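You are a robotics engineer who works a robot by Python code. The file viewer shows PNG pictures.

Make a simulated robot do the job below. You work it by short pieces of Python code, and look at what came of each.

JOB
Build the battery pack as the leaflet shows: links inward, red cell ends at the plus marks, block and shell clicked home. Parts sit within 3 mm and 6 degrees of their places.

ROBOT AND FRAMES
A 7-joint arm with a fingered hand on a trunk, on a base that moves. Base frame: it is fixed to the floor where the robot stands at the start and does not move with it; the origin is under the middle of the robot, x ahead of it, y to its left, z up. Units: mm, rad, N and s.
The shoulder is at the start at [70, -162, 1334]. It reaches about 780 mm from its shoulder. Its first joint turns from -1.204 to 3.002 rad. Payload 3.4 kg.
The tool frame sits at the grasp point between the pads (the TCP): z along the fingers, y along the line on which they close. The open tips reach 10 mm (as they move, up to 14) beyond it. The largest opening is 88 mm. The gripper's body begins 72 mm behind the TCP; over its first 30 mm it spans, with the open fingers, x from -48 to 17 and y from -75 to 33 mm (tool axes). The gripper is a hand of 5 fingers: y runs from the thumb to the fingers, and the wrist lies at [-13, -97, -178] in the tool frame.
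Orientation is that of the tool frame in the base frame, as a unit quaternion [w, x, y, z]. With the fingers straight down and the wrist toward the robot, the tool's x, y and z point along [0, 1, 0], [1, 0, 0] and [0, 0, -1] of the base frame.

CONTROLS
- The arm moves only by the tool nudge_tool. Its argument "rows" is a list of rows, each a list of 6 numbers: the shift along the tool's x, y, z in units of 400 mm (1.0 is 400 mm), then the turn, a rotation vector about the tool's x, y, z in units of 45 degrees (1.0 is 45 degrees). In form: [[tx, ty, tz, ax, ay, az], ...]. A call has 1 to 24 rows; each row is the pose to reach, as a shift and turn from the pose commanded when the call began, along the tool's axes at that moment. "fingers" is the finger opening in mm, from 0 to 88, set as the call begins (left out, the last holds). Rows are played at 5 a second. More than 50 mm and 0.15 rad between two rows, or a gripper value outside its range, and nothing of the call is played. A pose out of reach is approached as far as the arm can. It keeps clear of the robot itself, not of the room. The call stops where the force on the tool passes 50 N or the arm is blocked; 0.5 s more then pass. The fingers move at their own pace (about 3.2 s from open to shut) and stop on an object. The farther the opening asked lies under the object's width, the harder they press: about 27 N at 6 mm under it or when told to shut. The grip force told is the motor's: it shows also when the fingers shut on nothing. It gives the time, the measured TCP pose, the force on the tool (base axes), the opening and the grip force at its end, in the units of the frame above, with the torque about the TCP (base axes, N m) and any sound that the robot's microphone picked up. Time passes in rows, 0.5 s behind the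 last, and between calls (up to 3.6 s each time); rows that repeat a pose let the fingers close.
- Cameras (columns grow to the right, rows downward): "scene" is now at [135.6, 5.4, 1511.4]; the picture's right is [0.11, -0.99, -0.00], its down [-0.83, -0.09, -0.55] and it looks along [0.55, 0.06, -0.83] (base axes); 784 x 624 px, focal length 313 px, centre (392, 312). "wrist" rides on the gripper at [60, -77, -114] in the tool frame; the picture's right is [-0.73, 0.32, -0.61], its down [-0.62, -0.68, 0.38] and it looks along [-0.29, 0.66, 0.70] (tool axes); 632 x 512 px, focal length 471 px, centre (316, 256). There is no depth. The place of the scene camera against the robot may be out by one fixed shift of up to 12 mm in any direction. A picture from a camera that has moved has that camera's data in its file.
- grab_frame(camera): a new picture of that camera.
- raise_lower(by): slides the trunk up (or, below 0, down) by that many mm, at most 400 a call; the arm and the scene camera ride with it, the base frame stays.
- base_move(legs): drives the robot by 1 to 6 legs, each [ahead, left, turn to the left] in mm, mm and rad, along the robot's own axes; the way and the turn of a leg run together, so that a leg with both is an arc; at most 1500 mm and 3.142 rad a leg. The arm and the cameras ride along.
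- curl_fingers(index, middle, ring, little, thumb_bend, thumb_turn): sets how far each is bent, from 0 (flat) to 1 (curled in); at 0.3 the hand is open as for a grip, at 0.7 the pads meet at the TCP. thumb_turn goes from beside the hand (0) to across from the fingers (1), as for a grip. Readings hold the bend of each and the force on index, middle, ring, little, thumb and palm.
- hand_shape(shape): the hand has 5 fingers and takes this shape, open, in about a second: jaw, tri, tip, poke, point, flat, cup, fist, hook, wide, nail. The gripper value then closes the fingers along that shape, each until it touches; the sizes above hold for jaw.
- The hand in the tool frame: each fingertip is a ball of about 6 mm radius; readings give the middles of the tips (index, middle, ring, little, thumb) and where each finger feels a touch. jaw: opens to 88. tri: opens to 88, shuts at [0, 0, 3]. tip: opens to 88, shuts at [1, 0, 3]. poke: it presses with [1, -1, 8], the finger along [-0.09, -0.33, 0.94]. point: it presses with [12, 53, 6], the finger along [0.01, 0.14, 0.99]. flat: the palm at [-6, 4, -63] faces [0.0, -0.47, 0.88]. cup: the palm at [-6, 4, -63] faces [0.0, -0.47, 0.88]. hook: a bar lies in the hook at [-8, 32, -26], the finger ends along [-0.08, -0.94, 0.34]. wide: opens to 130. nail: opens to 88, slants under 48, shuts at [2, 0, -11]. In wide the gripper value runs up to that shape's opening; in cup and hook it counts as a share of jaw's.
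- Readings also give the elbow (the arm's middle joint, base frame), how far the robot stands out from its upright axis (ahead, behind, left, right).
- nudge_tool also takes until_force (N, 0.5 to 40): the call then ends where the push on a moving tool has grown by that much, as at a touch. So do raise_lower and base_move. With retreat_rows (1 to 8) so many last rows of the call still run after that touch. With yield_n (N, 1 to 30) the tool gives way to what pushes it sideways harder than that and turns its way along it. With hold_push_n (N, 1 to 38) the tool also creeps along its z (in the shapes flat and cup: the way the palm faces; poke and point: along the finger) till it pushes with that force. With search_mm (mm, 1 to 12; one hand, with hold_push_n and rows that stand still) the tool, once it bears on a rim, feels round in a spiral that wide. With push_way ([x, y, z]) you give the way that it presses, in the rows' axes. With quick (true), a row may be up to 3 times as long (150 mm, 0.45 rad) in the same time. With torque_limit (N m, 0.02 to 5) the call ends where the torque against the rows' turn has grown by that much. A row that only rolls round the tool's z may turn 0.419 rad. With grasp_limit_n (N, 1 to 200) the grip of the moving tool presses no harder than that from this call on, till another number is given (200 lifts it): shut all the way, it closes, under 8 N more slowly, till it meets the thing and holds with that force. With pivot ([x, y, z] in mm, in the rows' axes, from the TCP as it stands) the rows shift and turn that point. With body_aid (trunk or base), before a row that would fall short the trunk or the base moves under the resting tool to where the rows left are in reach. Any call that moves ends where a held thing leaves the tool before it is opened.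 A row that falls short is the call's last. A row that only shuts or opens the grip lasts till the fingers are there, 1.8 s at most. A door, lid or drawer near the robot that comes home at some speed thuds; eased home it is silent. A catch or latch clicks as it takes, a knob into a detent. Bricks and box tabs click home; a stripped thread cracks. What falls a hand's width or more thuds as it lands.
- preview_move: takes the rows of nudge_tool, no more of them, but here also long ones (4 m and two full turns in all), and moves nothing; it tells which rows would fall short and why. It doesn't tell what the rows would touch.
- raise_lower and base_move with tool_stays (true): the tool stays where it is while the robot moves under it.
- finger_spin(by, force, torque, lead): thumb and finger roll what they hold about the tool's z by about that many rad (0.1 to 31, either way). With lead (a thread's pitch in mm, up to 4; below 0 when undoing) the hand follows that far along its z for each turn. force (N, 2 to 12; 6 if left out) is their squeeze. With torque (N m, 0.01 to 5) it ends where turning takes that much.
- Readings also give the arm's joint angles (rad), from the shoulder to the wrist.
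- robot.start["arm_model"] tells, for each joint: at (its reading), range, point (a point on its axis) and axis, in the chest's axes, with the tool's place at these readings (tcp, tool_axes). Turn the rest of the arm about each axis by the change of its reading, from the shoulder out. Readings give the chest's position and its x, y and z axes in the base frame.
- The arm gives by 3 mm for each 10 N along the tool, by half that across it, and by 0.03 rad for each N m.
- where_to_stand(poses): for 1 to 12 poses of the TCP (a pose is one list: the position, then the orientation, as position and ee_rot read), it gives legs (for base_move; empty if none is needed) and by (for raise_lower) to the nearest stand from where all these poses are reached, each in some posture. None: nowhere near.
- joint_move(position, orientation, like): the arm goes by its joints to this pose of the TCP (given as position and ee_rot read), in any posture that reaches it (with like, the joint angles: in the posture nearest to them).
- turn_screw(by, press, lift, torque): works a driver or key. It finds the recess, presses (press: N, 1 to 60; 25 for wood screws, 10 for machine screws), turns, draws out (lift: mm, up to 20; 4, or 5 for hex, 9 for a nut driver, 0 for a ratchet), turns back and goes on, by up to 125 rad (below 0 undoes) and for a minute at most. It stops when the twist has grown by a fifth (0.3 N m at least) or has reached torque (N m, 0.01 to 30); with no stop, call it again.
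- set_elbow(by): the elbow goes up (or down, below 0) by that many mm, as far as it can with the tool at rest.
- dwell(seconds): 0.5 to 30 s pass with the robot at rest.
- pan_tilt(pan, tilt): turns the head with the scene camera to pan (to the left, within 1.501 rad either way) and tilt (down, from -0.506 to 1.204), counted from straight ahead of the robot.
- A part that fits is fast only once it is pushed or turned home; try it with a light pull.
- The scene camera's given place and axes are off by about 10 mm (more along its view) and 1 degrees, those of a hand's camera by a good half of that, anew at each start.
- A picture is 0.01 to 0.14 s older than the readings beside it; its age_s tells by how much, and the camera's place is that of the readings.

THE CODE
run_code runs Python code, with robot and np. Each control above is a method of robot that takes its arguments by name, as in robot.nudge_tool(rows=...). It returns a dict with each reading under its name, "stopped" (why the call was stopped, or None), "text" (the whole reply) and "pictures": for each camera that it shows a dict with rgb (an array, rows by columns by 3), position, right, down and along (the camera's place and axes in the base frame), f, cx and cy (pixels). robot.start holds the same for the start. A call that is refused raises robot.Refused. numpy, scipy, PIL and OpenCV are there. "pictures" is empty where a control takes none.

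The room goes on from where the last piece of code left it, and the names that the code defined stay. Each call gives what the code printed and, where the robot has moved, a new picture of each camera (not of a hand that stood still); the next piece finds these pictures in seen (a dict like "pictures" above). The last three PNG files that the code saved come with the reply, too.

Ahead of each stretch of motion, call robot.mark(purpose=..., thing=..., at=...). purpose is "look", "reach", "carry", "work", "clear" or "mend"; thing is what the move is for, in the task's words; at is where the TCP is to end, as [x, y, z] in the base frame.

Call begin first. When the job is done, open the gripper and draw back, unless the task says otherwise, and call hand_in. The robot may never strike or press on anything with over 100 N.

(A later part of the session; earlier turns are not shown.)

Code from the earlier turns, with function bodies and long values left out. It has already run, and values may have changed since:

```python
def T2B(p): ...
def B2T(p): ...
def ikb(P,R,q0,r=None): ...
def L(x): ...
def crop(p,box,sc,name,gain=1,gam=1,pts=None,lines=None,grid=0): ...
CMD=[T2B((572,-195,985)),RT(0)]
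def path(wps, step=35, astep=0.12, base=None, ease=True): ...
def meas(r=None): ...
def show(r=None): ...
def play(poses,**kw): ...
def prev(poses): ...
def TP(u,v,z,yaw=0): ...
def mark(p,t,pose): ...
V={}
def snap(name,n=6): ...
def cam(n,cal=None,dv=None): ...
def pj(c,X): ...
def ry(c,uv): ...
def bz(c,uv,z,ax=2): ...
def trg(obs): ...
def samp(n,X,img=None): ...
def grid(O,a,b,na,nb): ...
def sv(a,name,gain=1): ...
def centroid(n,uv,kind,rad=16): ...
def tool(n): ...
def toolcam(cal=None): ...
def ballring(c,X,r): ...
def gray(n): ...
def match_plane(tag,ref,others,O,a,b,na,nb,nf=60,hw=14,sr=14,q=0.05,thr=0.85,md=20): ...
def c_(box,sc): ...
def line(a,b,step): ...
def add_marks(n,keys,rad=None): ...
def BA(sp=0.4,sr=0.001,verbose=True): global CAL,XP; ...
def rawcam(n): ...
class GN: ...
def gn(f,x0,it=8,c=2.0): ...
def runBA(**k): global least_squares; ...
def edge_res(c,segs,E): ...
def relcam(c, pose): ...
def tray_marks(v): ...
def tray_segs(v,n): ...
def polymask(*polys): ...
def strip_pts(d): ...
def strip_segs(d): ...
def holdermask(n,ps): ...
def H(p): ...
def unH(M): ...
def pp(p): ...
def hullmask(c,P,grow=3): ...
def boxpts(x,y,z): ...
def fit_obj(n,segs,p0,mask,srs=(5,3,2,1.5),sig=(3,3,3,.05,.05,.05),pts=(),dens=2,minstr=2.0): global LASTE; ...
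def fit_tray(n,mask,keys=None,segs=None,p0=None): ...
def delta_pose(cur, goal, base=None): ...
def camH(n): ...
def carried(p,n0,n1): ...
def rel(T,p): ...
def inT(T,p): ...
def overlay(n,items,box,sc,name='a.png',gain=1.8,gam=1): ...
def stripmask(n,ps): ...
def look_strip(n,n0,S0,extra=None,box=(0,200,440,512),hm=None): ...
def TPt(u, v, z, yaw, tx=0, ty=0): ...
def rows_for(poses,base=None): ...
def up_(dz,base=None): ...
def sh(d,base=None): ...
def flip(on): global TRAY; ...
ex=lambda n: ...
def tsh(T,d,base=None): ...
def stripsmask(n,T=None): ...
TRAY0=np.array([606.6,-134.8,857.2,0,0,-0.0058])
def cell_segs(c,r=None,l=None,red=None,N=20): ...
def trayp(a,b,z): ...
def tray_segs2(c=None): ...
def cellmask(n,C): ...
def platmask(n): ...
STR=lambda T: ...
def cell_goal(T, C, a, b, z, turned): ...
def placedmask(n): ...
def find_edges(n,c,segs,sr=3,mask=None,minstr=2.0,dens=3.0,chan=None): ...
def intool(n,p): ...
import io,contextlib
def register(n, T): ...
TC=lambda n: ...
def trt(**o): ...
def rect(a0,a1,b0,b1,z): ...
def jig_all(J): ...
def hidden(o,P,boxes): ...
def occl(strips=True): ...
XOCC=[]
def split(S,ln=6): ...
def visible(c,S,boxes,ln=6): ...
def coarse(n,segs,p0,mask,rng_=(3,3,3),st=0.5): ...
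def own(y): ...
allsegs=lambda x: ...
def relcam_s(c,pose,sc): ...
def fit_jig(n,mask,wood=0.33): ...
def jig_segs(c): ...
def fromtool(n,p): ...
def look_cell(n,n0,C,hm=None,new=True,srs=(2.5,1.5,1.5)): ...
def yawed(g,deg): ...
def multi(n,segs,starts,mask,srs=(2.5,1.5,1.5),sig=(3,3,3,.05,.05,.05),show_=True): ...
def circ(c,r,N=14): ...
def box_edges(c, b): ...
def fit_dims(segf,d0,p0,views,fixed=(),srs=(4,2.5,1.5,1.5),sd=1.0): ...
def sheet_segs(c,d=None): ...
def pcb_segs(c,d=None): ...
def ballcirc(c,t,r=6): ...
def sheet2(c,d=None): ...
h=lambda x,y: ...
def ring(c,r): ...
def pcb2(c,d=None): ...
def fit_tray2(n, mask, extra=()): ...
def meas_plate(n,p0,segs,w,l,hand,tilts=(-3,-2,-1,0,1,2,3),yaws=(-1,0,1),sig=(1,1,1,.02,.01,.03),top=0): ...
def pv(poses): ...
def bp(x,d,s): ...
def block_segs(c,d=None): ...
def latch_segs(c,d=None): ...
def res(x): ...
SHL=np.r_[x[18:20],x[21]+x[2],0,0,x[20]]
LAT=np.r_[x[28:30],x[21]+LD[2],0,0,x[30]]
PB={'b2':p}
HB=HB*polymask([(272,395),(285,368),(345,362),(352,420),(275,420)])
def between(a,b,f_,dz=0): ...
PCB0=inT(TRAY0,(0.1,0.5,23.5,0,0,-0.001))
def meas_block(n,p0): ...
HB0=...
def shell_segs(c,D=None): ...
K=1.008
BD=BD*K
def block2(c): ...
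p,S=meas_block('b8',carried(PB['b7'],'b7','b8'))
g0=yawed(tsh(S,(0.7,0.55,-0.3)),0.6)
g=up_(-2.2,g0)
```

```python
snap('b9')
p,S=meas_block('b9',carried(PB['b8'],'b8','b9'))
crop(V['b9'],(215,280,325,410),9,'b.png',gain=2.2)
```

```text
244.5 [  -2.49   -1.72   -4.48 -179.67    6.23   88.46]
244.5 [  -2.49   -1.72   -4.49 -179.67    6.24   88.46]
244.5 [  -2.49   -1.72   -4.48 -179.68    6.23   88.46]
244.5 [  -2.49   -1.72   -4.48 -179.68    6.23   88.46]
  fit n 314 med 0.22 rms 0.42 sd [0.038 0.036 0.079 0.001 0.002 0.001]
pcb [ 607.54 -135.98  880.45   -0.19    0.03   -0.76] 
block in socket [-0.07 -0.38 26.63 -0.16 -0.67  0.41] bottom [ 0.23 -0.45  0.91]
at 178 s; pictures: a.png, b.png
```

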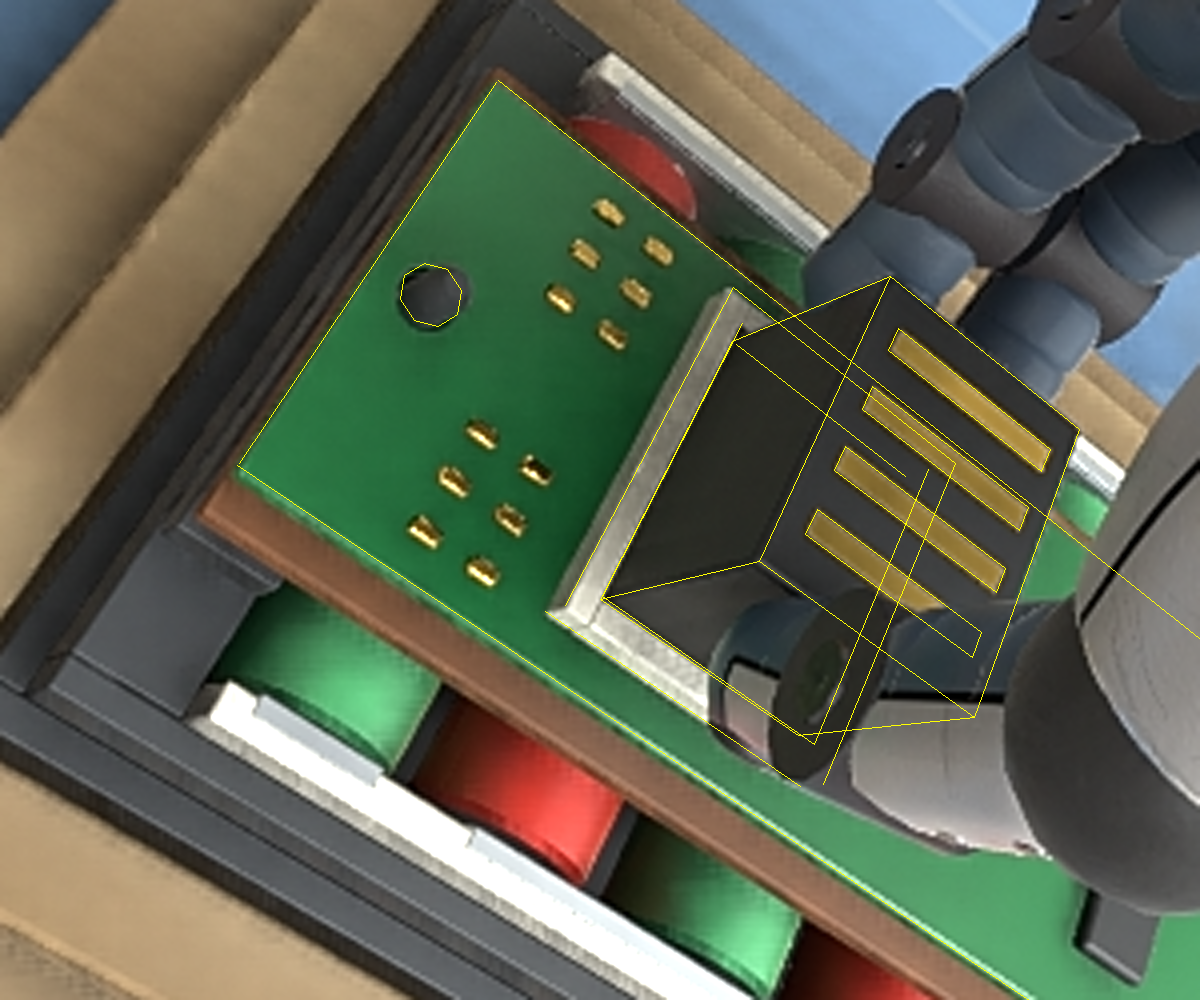

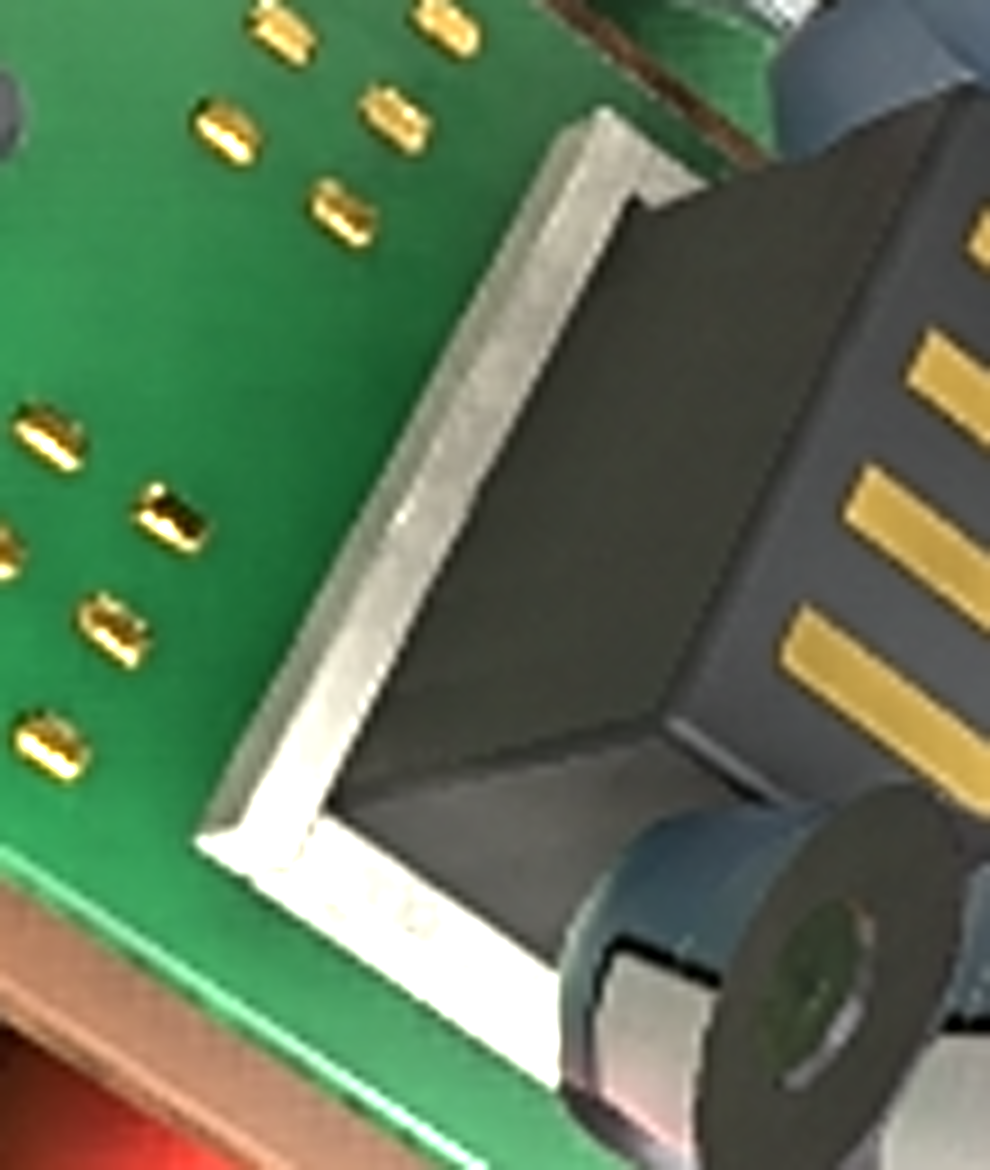

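```python
Z9=tuple(CMD)
g=up_(-9)
mark('work','black block',g)
r=play(line(CMD,g,1.0),until_force=16,grasp_limit_n=25)
print(r['text'])
```

```text
t 180.5 stopped None | TCP [ 608.2 -114.4  898.7] cmd [ 608.2 -114.4  898.7] yaw -1.9 z [-0.095 -0.01  -0.995] | F [-1.7 -1.5 14. ] M [ 0.02  0.07 -0.02] | w 20.5 25.1 [13.3, 10.7, 0.0, 0.1, 25.2, 0.1]
  q [0.668, 1.126, -1.459, 2.035, 0.265, -0.962, 1.381] tips [[7.1, 16.4, 4.2], [-9.1, 16.0, 2.8], [-20.8, -4.1, -55.6], [-30.9, -4.7, -60.1], [-1.5, -19.5, 2.1]] chest [ 225.7  119.2 1334.1]
   touch [[6.2, 13.0, 4.5], [-8.5, 13.0, 3.3], None, None, [-0.7, -16.1, 1.8]]
   joints allow a turn about the tool's z of [0.524, -0.698]
   heard snap
clock: 180.5
position: [612.2, 90.7, 898.7]
ee_rot: [-0.023, 0.593, 0.804, -0.042]
ft_force: [-1.1, -2.0, 14.0]
moment: [0.0, 0.07, -0.02]
grip_width: 20.5
finger_force: 25.1
shape: tri
bend: [0.61, 0.61, 1.0, 1.0, 0.6, 1.0]
finger forces: [13.3, 10.7, 0.0, 0.1, 25.2, 0.1]
fingertips: [[7.1, 16.4, 4.2], [-9.1, 16.0, 2.8], [-20.8, -4.1, -55.6], [-30.9, -4.7, -60.1], [-1.5, -19.5, 2.1]]
touch: [[6.2, 13.0, 4.5], [-8.5, 13.0, 3.3], -, -, [-0.7, -16.1, 1.8]]
joint angles: [0.668, 1.126, -1.459, 2.035, 0.265, -0.962, 1.381]
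elbow: [475.4, -162.2, 1210.7]
joints allow a turn about the tool's z of: [0.524, -0.698]
trunk travel left (down, up): [-820.0, 120.0]
robot x, y, heading: [171.9, 185.2, 0.331]
stands out: [435.0, 261.0, 261.0, 496.0]
chest position: [174.4, 186.4, 1334.1]
chest axes: [[0.9459, 0.3244, 0.0014], [-0.3244, 0.9459, 0.0015], [-0.0008, -0.0018, 1.0]]
head pan, tilt: [0.105, 0.984]
heard: snap
at 180 s; pictures: scene, wrist
```

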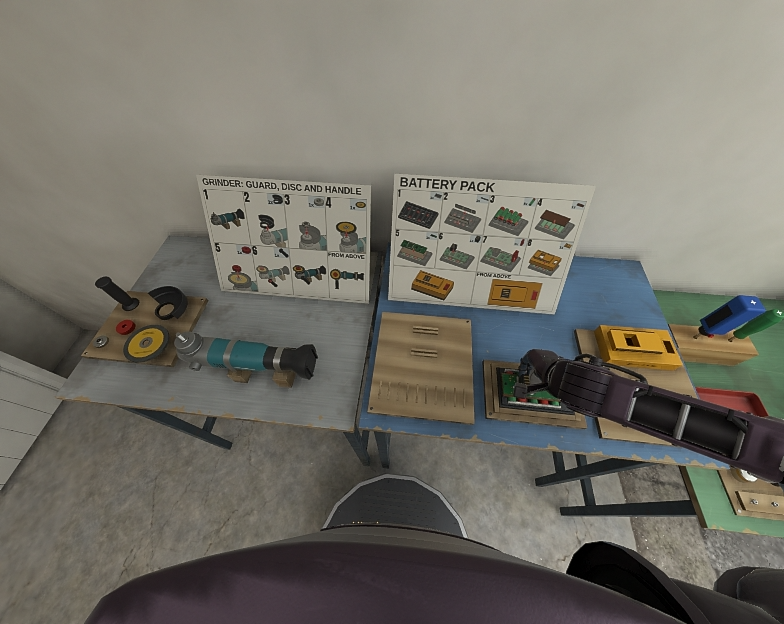

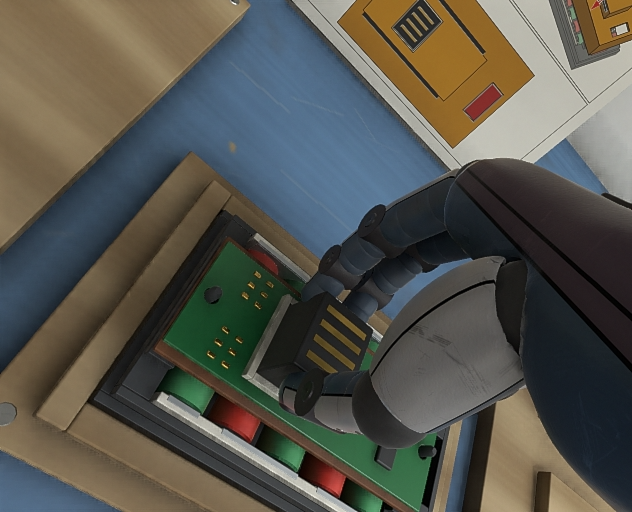

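```python
snap('b10')
CMD[:]=[g[0].copy(),g[1].copy()]
g=up_(0.3,Z9)
mark('work','black block',g)
r=play(line(CMD,up_(-3,Z9),3)+line(up_(-3,Z9),g,1.1)+[g]*2)
```

```text
t 181.9 stopped None | TCP [ 609.7 -115.   902.1] cmd [ 610.9 -115.   902.2] yaw -1.9 z [-0.097 -0.011 -0.995] | F [-0.5  1.  -0.5] M [ 0.07  0.02 -0.04] | w 20.6 24.7 [12.7, 10.3, 0.0, 0.1, 23.3, 0.0]
  q [0.67, 1.133, -1.456, 2.049, 0.272, -0.972, 1.377] tips [[7.1, 16.4, 4.2], [-9.1, 16.0, 2.8], [-20.8, -4.1, -55.6], [-30.9, -4.7, -60.1], [1.2, -20.1, 2.1]] chest [ 226.4  118.7 1332.7]
   mean force [-0.66, 0.96, -0.76]
   touch [[7.9, 12.5, 3.6], [-8.9, 13.3, 3.3], None, None, [-0.3, -16.1, 2.4]]
   joints allow a turn about the tool's z of [0.524, -0.698]
at 182 s; pictures: scene, wrist
```

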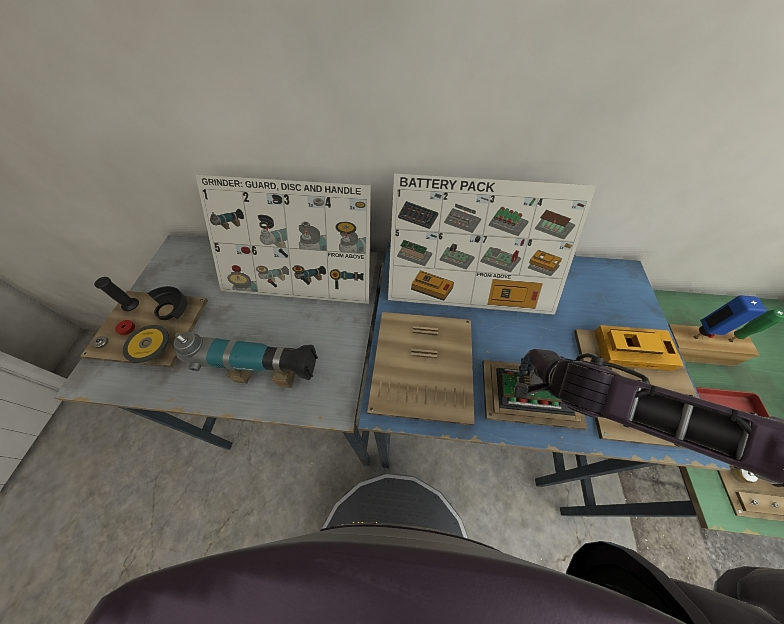

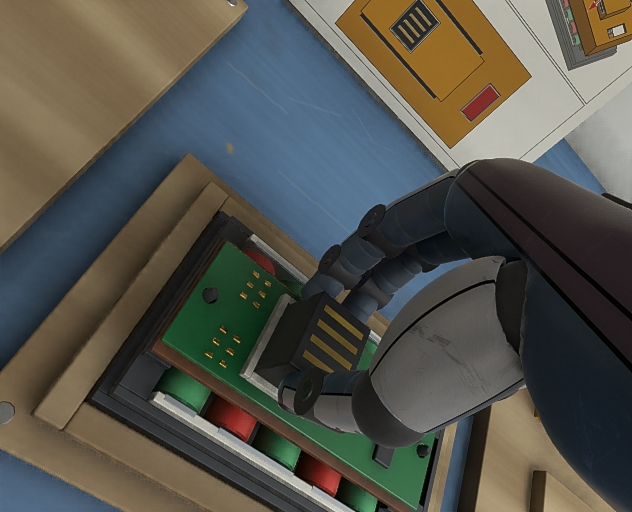

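```python
snap('b11')
def block3(c): # only the part above the socket rim
    a,b,h=BD;S=box_edges(c,(-a,a,-b,b,-h+6,0));S=[s_ for s_ in S if max(s_[0][2],s_[1][2])>-1]
    for a in(-9,-3,3,9):S+=rect(K*(a-1.15),K*(a+1.15),-9.15*K,9.15*K,0.45)
    return S
XOCC.append((-22,22,-62,62,21,24))
for n in('b9','b10','b11'):
    with contextlib.redirect_stdout(io.StringIO()):
        p0=carried(PB['b8'],'b8',n);p=fit_obj(n,block3,coarse(n,block3(relcam(cam(n),p0)),p0,HB,(1.5,1,1.5)),HB,srs=(2,1.5,1.2),sig=(.5,.5,.5,.02,.02,.02))
        m=HB*hullmask(relcam(cam(n),p),boxpts((-BD[0],BD[0]),(-BD[1],BD[1]),(-BD[2]+4,0)))
        q=coarse(n,pcb2(None),PCB0,m,(4,4,4));q=fit_obj(n,pcb2,q,m,srs=(2,1.5,1.2),sig=(3,3,3,.01,.01,.01))
        T=fit_jig(n,m*hullmask(relcam(cam(n),q),boxpts((-22,22),(-62,62),(-2,0))))
    print(n,'block-pcb',pp(rel(q,p)),'pcb-tray',pp(rel(T,q)),'tool',rel(T,np.r_[tool(n)[0],0,0,0])[:3].round(1))
a_=np.hstack([V[n]['rgb'][200:512,80:460] for n in('b10','b11')]);crop({'rgb':a_},(0,0,760,312),2,'a.png',gain=1.5)
```

```text
b9 block-pcb [-0.32 17.59 27.02 -0.03 -0.29  0.36] pcb-tray [ 1.08 -0.68 22.58 -0.31 -0.4  -0.47] tool [ 2.3 19.2 44.4]
b10 block-pcb [-0.89 18.03 26.77  0.9   0.85  0.4 ] pcb-tray [ 0.5  -1.06 22.72 -0.26  0.08 -0.85] tool [ 2.6 19.8 42.1]
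b11 block-pcb [-0.23 17.38 25.52  0.82  0.08  0.33] pcb-tray [ 0.67 -1.02 24.02 -0.74 -1.13 -0.7 ] tool [ 2.3 19.5 44.1]
at 182 s; pictures: a.png
```

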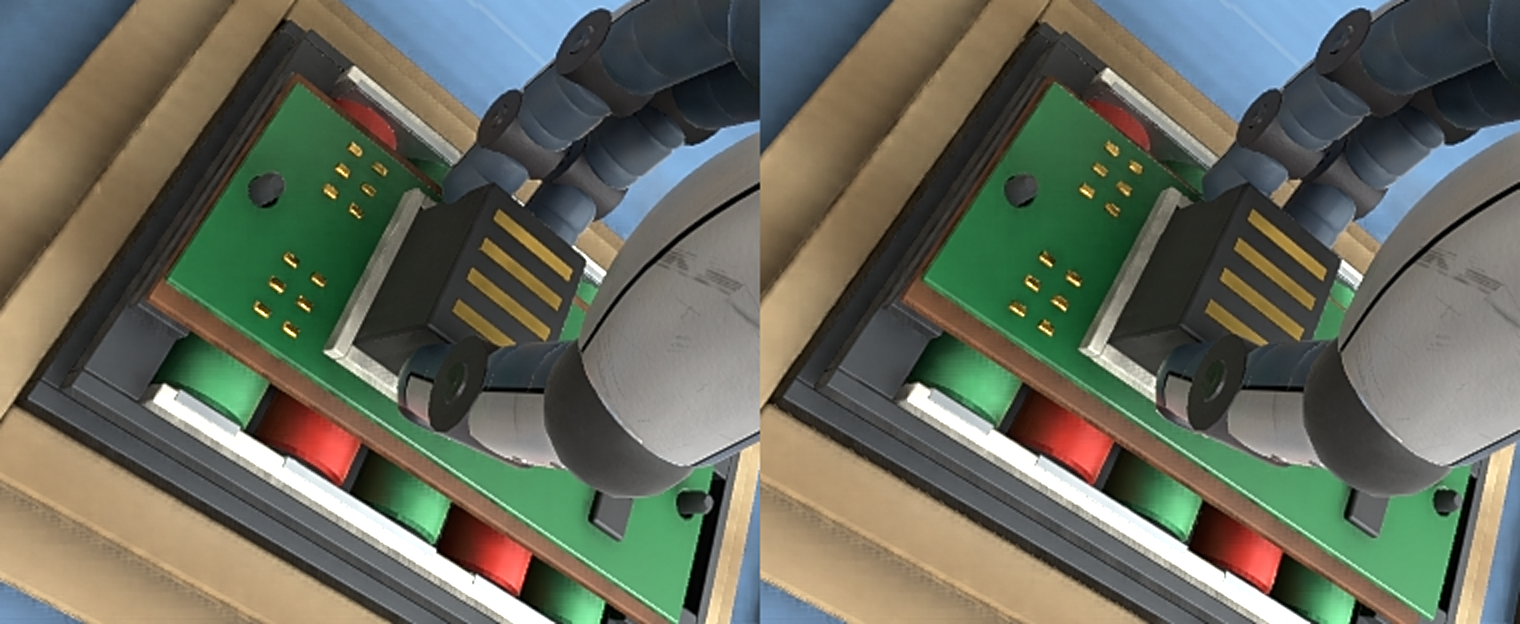

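```python
g=up_(-1.8)
mark('work','black block',g)
r=play([g])
g=sh((0,-25,40))
mark('clear','black block',g)
r=play([tuple(CMD)]*3+path([up_(20),g],step=14),fingers=35)
```

```text
t 182.4 stopped None | TCP [ 608.5 -115.4  901.8] cmd [ 610.9 -115.   900.4] yaw -2.1 z [-0.097 -0.011 -0.995] | F [-1.3  0.2  0.4] M [ 0.04  0.04 -0.08] | w 20.0 24.7 [12.7, 10.3, 0.0, 0.0, 23.6, 0.1]
  q [0.668, 1.131, -1.456, 2.046, 0.271, -0.972, 1.379] tips [[7.1, 16.4, 4.2], [-6.8, 16.8, 2.7], [-20.8, -4.1, -55.6], [-30.9, -4.7, -60.1], [0.4, -18.6, 1.2]] chest [ 226.2  118.5 1332.8]
   touch [[6.9, 13.1, 4.0], [-6.6, 13.1, 2.3], None, None, [0.0, -15.9, 1.4]]
   joints allow a turn about the tool's z of [0.524, -0.698]
t 185.1 stopped None | TCP [ 609.1 -140.4  941.6] cmd [ 610.9 -140.   940.4] yaw -1.9 z [-0.095 -0.01  -0.995] | F [-0.3  0.4  0.4] M [ 0.03 -0.01 -0.01] | w 35.8 0.1 [0.0, 0.1, 0.0, 0.0, 0.1, 0.0]
  q [0.721, 1.257, -1.419, 2.135, 0.386, -0.958, 1.3] tips [[8.5, 23.7, 3.1], [-7.8, 23.5, 3.3], [-21.4, -6.0, -47.0], [-30.7, -7.8, -51.7], [-0.7, -25.3, 2.4]] chest [ 226.2  118.3 1332.7]
   joints allow a turn about the tool's z of [0.524, -0.524]
at 185 s; pictures: scene, wrist
```

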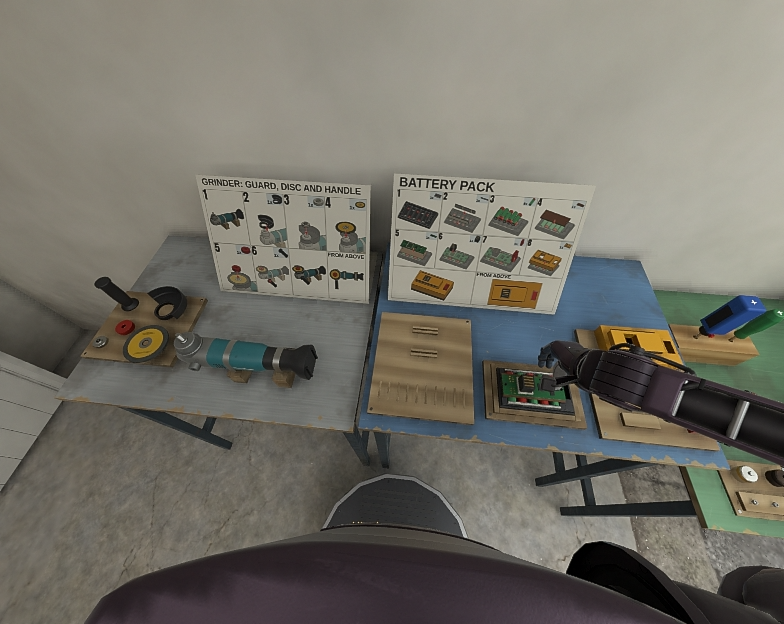

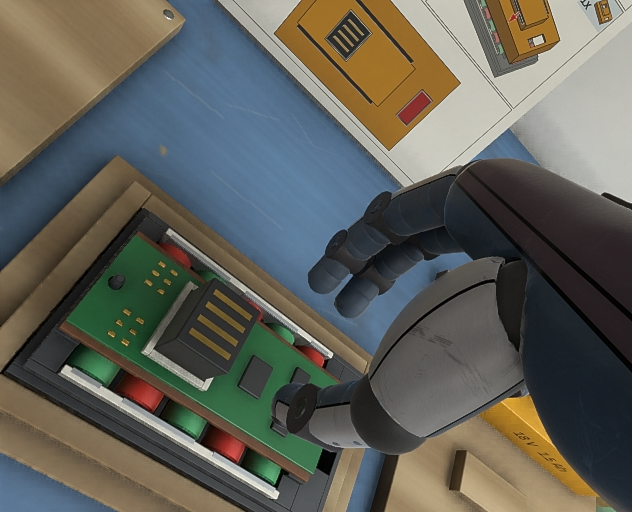

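```python
snap('b12');n='b12'
p0=inT(PCB0,(0,17.74,25.3,0,0,0))
p=fit_obj(n,block3,coarse(n,block3(relcam(cam(n),p0)),p0,HB0,(3,3,2)),HB0,srs=(2,1.5,1.2),sig=(2,2,2,.02,.02,.02))
m=HB0*hullmask(relcam(cam(n),p),boxpts((-BD[0],BD[0]),(-BD[1],BD[1]),(-BD[2]+4,0)))
q=coarse(n,pcb2(None),PCB0,m,(4,4,4));q=fit_obj(n,pcb2,q,m,srs=(2,1.5,1.2),sig=(3,3,3,.01,.01,.01))
T=fit_jig(n,m*hullmask(relcam(cam(n),q),boxpts((-22,22),(-62,62),(-2,0))))
print(n,'block-pcb',pp(rel(q,p)),'pcb-tray',pp(rel(T,q)),'block-tray',pp(rel(T,p)),'tray',pp(T))
POCK=rect(-15.5,15.5,-76.8,-62.3,13.6)
overlay(n,[(p,block3),(q,pcb2),(T,POCK)],(0,150,460,512),3,'a.png',gain=1.5)
g=TP(560,-453.3,915,6.4)
ps=path([TP(580,-340,938,4),g],step=32);print(len(ps));pv(ps+[up_(-24,g)])
t=trayp(0,-69.5,40)
pv([ps[3],ps[7],g,up_(-24,g),up_(15,g),TP(585,-330,935,45),TP(t[0],t[1],t[2]+30,90),TP(*t,90)])
```

```text
fit n 348 med 0.14 rms 0.27 sd [0.097 0.065 0.22  0.003 0.004 0.002]
  fit n 353 med 0.13 rms 0.42 sd [0.036 0.022 0.098 0.002 0.002 0.001]
  jig n 223 747 med 0.61 0.48
b12 block-pcb [-0.64 18.45 26.95 -0.6   1.14 -0.83] pcb-tray [ 0.4   0.03 23.5  -0.07 -0.24  0.09] block-tray [-0.39 18.51 50.43 -0.66  0.89 -0.73] tray [ 606.78 -135.75  857.11    0.24    0.36   -0.26]
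11
every row is in reach
every row is in reach
at 185 s; pictures: scene, wrist, a.png
```

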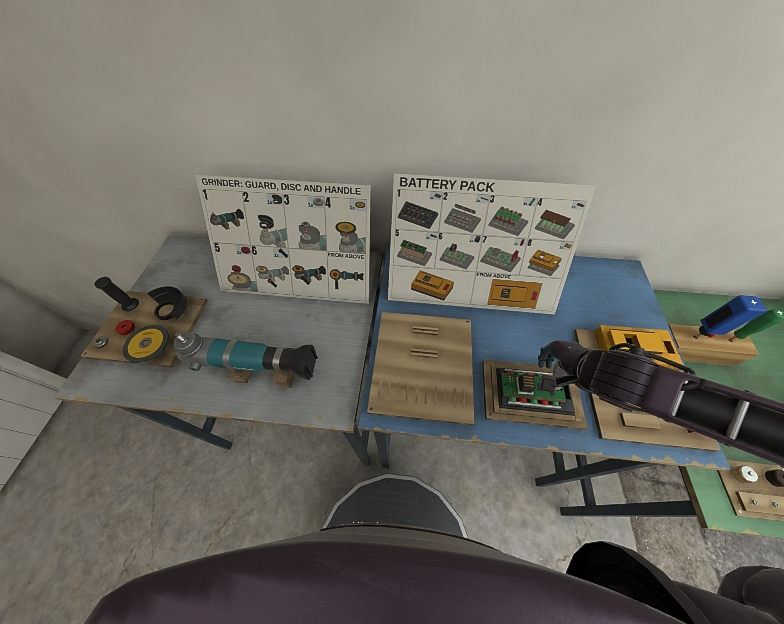

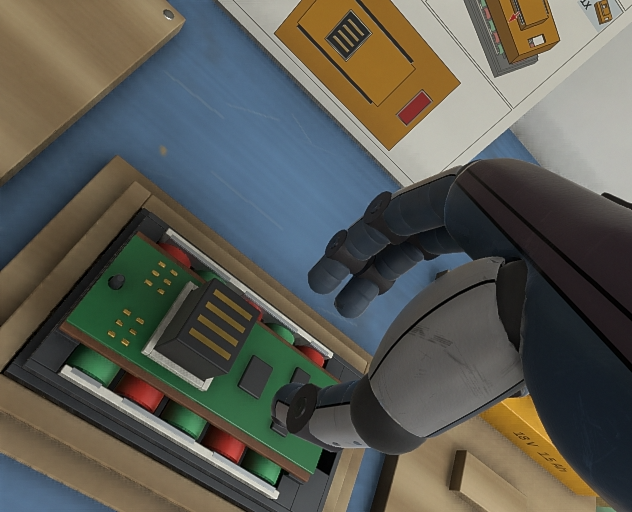

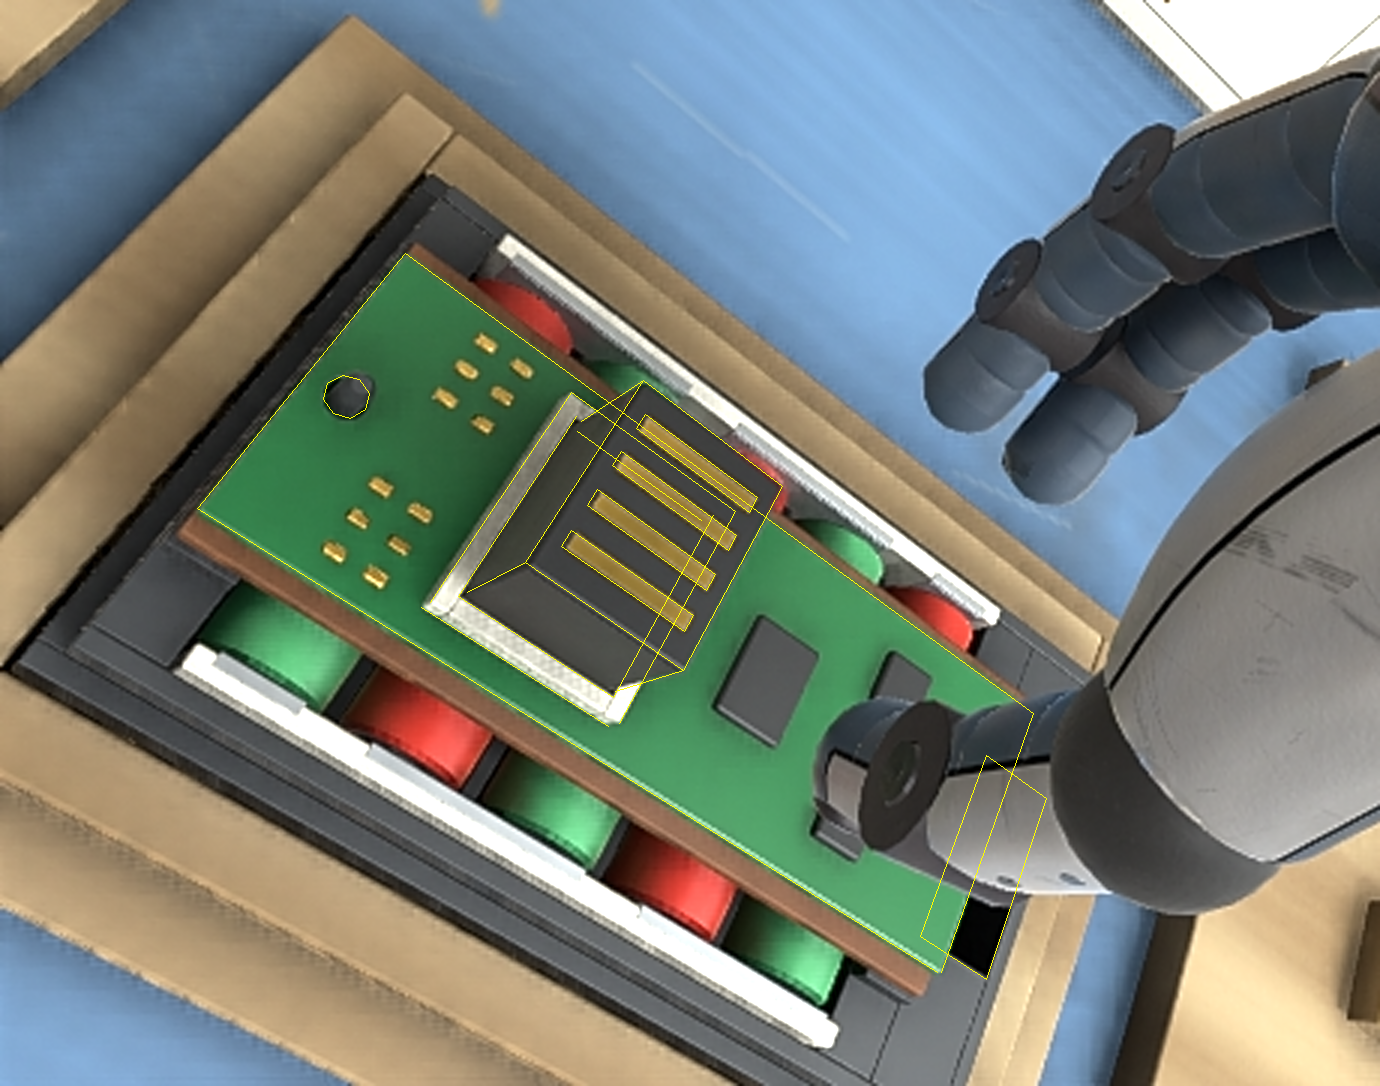

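```python
mark('reach','red latch',g)
r=play(ps,fingers=25)
```

```text
t 189.3 stopped None | TCP [ 556.1 -452.   916.7] cmd [ 560.  -453.3  915. ] yaw 6.2 z [-0.003 -0.005 -1.   ] | F [-0.8 -0.1 -0.2] M [0.02 0.   0.02] | w 23.3 0.1 [0.1, 0.0, 0.0, 0.1, 0.0, 0.0]
  q [-0.367, 1.122, 0.166, 1.075, 1.876, -0.737, -1.026] tips [[6.4, 18.0, 3.5], [-8.3, 17.3, 3.0], [-21.2, -5.9, -45.9], [-29.8, -7.0, -52.1], [0.6, -19.7, 3.3]] chest [ 225.2  116.1 1334. ]
   joints allow a turn about the tool's z of [0.175, -0.524]
at 189 s; pictures: scene, wrist
```

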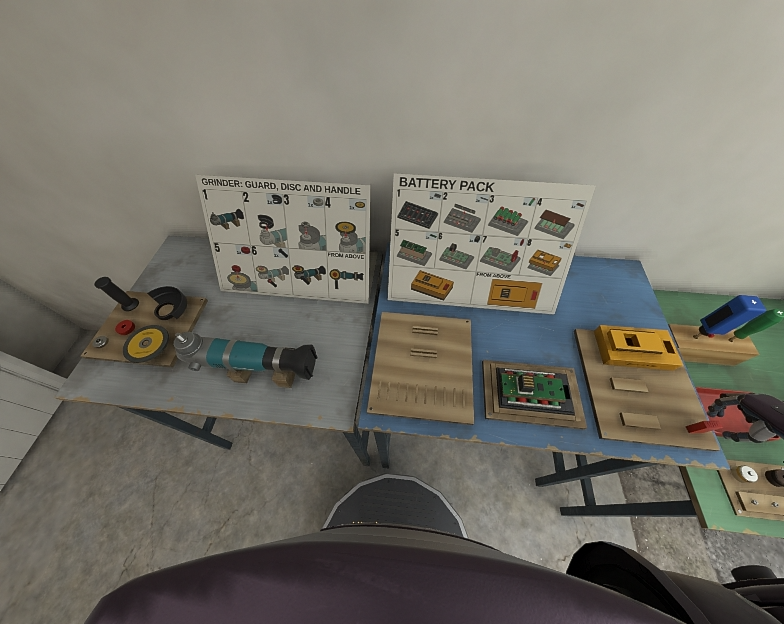

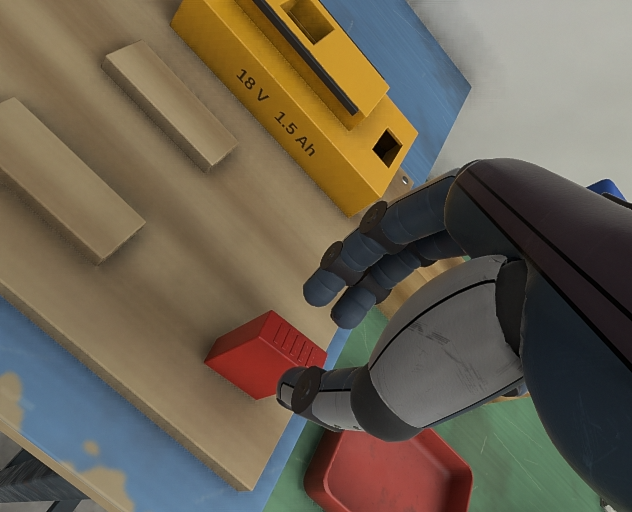

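```python
snap('l1');n='l1'
HL=polymask([(295,285),(305,255),(335,225),(380,188),(470,150),(632,150),(632,512),(560,512),(520,400),(460,422),(437,434),(405,452),(372,447),(345,443),(318,438),(272,412),(272,385),(290,364),(352,366),(364,364),(366,345),(385,315),(380,305),(352,332),(328,330),(315,305),(300,303)])
p=coarse(n,latch_segs(relcam(cam(n),LAT)),LAT,HL,(4,4,3))
p=fit_obj(n,latch_segs,p,HL,srs=(2,1.5,1.2),sig=(3,3,3,.002,.002,.02));PL={n:p}
s_=fit_obj(n,shell_segs,coarse(n,shell_segs(relcam(cam(n),SHL)),SHL,HL,(4,4,3)),HL,srs=(2,1.5,1.2),sig=(3,3,3,.0003,.0003,.0003))
print(pp(p),pp(s_),tool(n)[0],pp(intool(n,p)))
overlay(n,[(p,latch_segs)],(180,240,420,470),5,'a.png',gain=1.3)
```

```text
fit n 179 med 0.12 rms 0.38 sd [0.15  0.094 0.219 0.001 0.001 0.002]
  fit n 542 med 0.16 rms 0.33 sd [0.122 0.043 0.074 0.    0.001 0.   ]
[ 559.59 -455.02  897.43    0.33   -0.05    6.84] [ 727.95 -386.31  883.7     0.22   -0.63    0.12] [ 556.271 -454.053  916.135] [  -1.27    3.23   18.7  -179.51    0.17   89.52]
at 189 s; pictures: a.png
```

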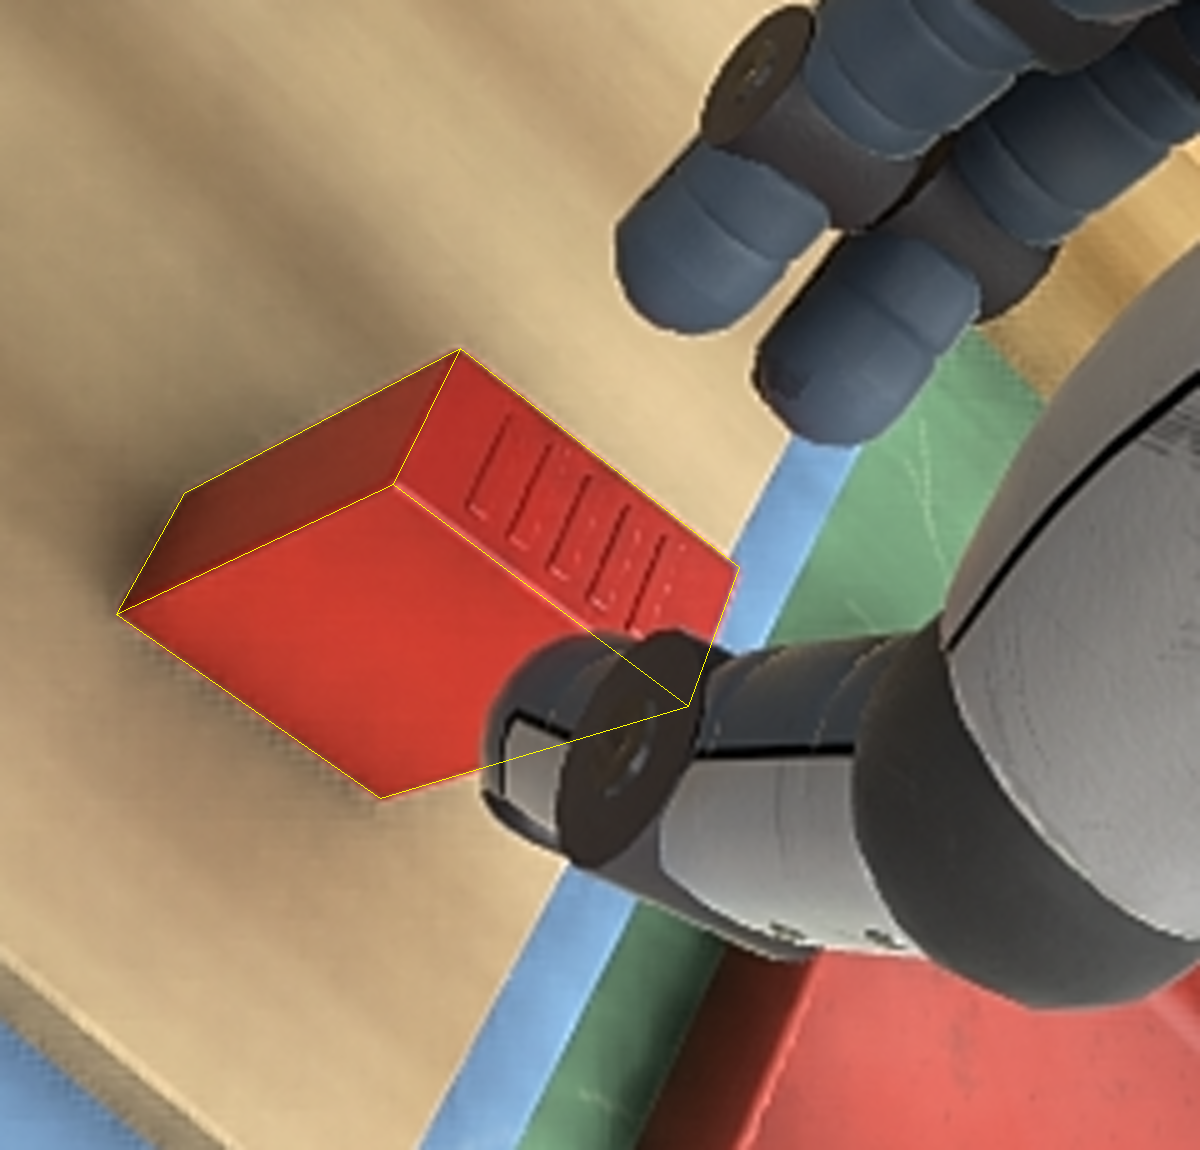

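```python
g=yawed(tsh(LAT,(3.4,-0.8,-21.8)),0.4)
ps=path([yawed(tsh(LAT,(3.2,-0.8,-10)),0.4),g],step=7);pv(ps)
mark('reach','red latch',g)
r=play(ps)
```

```text
every row is in reach
t 190.8 stopped None | TCP [ 560.6 -455.1  892.7] cmd [ 563.5 -453.7  893.2] yaw 6.8 z [ 0.  0. -1.] | F [0.2 0.7 0.3] M [ 0.02  0.02 -0.03] | w 23.3 0.1 [0.1, 0.0, 0.1, 0.0, 0.0, 0.0]
  q [-0.199, 1.059, 0.086, 0.935, 1.852, -0.784, -1.126] tips [[6.4, 18.0, 3.5], [-8.3, 17.3, 3.0], [-21.2, -5.9, -45.9], [-29.8, -7.0, -52.1], [0.6, -19.7, 3.3]] chest [ 225.3  116.  1334. ]
   joints allow a turn about the tool's z of [0.175, -0.349]
at 191 s; pictures: scene, wrist
```

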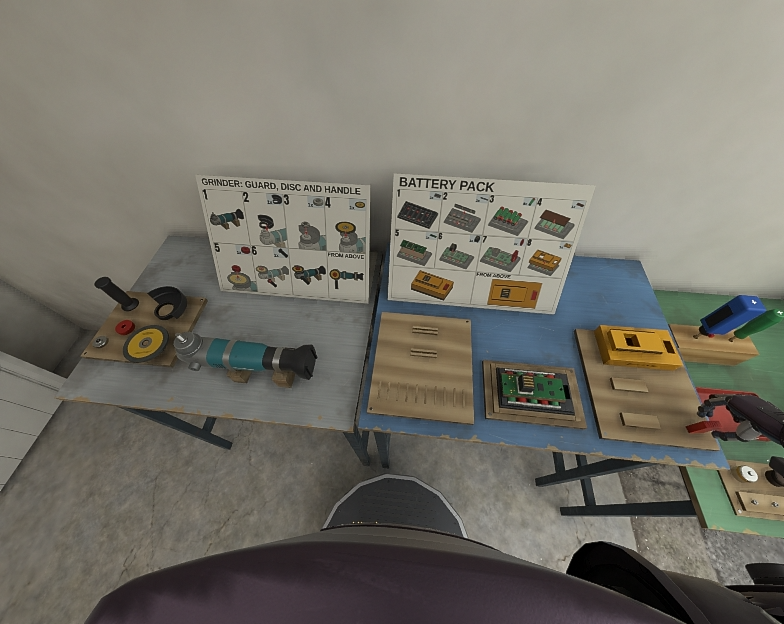

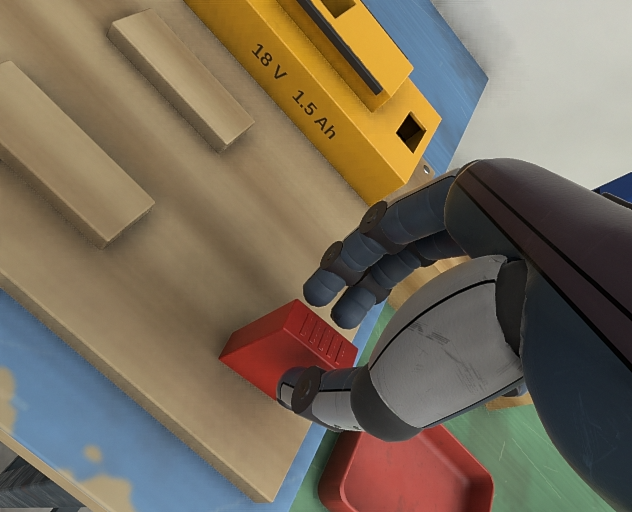

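```python
snap('l2');n='l2'
p=coarse(n,latch_segs(relcam(cam(n),LAT)),PL['l1'],HL,(4,4,3))
p=fit_obj(n,latch_segs,p,HL,srs=(2,1.5,1.2),sig=(3,3,3,.002,.002,.02));PL[n]=p
s_=fit_obj(n,shell_segs,coarse(n,shell_segs(relcam(cam(n),SHL)),SHL,HL,(4,4,3)),HL,srs=(2,1.5,1.2),sig=(3,3,3,.0003,.0003,.0003))
print(pp(p),pp(s_),tool(n)[0],pp(intool(n,p)))
overlay(n,[(p,latch_segs)],(180,240,420,470),5,'a.png',gain=1.3)
```

```text
fit n 185 med 0.09 rms 0.26 sd [0.111 0.075 0.157 0.001 0.001 0.002]
  fit n 460 med 0.18 rms 0.37 sd [0.136 0.046 0.075 0.    0.001 0.   ]
[ 558.52 -453.71  896.85    0.24   -0.28    6.7 ] [ 727.39 -385.6   882.54    0.41   -0.54    0.12] [ 561.494 -454.602  892.872] [   1.24   -2.85   -3.97 -179.86    0.39   90.04]
at 191 s; pictures: a.png
```

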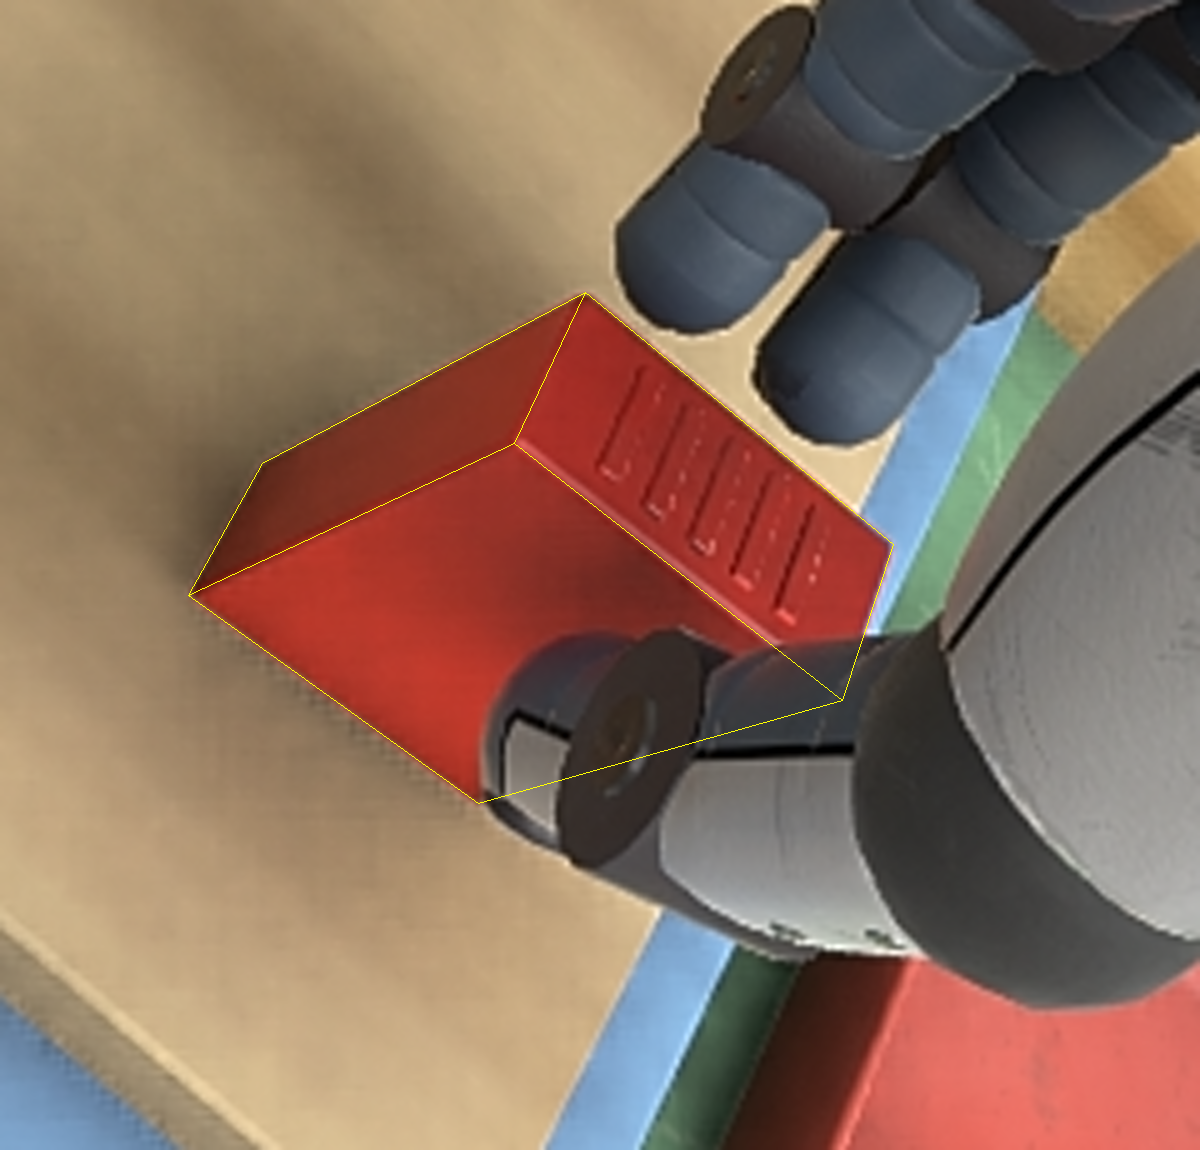

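```python
g=tsh(LAT,(-1.3,1.0,0))
mark('reach','red latch',g)
r=play([g]*5,fingers=0,grasp_limit_n=13)
```

```text
t 192.8 stopped None | TCP [ 559.4 -451.4  893.2] cmd [ 562.1 -452.9  893.2] yaw 6.8 z [ 0.  0. -1.] | F [ 0.1 -0.4 -0.1] M [ 0.    0.01 -0.02] | w 8.7 13.1 [7.1, 5.2, 0.1, 0.0, 12.3, 0.0]
  q [-0.216, 1.061, 0.093, 0.951, 1.852, -0.775, -1.119] tips [[6.4, 10.0, 3.7], [-7.5, 11.2, 2.7], [-20.6, -6.0, -53.2], [-30.5, -6.0, -58.1], [0.6, -10.3, 1.9]] chest [ 225.4  116.  1334. ]
   mean force [0.0, 0.01, -0.06]
   touch [[7.0, 7.0, 2.9], [-7.4, 6.8, 3.5], None, None, [-0.4, -5.5, 3.3]]
   joints allow a turn about the tool's z of [0.175, -0.349]
at 193 s; pictures: scene, wrist
```

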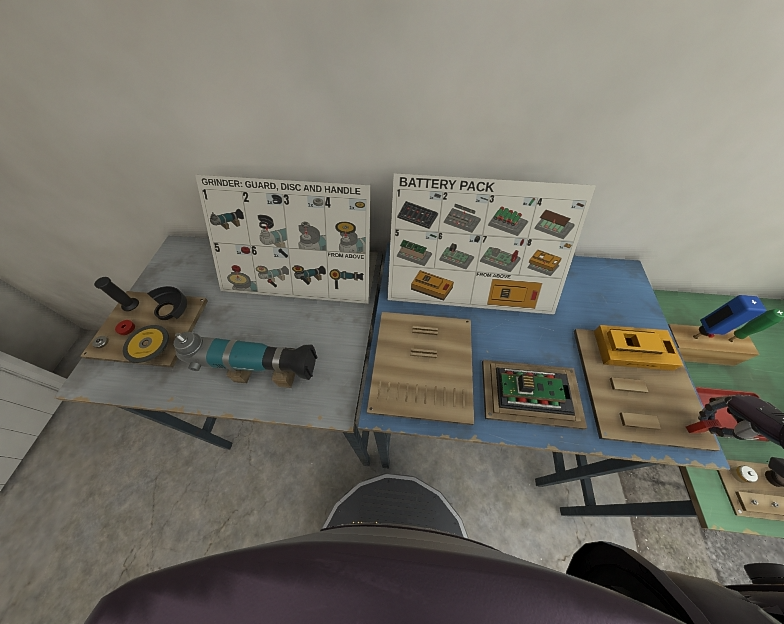

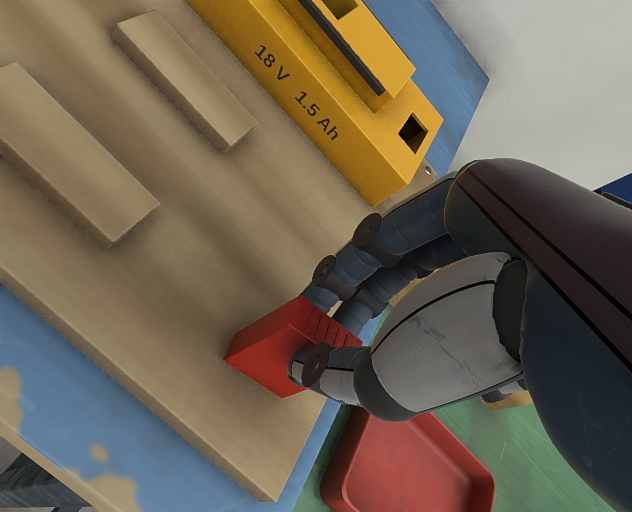

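```python
snap('l3');n='l3'
HL2=HL*polymask([(275,385),(290,350),(365,350),(365,420),(280,420)])
p=multi(n,latch_segs,[coarse(n,latch_segs(relcam(cam(n),LAT)),inT(PL['l2'],(0,0,0,0,np.radians(t_),np.radians(y))),HL2,(2,2,1.5)) for y in(-3,0,3) for t_ in(-6,-3,0,3,6)],HL2,srs=(2.5,1.5,1.2),sig=(2,2,2,.03,.03,.03));PL[n]=p
print(pp(p),pp(intool(n,p)))
overlay(n,[(p,latch_segs)],(180,240,420,470),5,'a.png',gain=1.3)
g=delta_pose(p,inT(TRAY0,(0,-71.5,43.5+29,0,0,np.pi/2)),base=(T2B(tool(n)[0]),CMD[1]))
u1=sh((0,1,12));u2=sh((3,16,40));u4=sh((0,-25,7),g)
ps=path([u1,u2,between(u2,u4,0.5,6),u4,g],step=22,astep=0.125);print(len(ps),B2T(g[0]));pv(ps+[up_(-30,g)])
```

```text
116.7 [  0.39   0.11  -4.06 179.28  -1.68  87.17]
116.6 [  0.43   0.02  -4.18 179.28  -1.64  87.17]
116.5 [  0.44   0.01  -4.2  179.28  -1.64  87.19]
116.5 [  0.44   0.01  -4.2  179.27  -1.64  87.18]
[ 561.14 -452.92  896.23   -0.65    1.67    9.71] [  0.39   0.11  -4.06 179.28  -1.68  87.17]
16 [ 606.522 -206.311  925.63 ]
every row is in reach
at 193 s; pictures: scene, wrist, a.png
```

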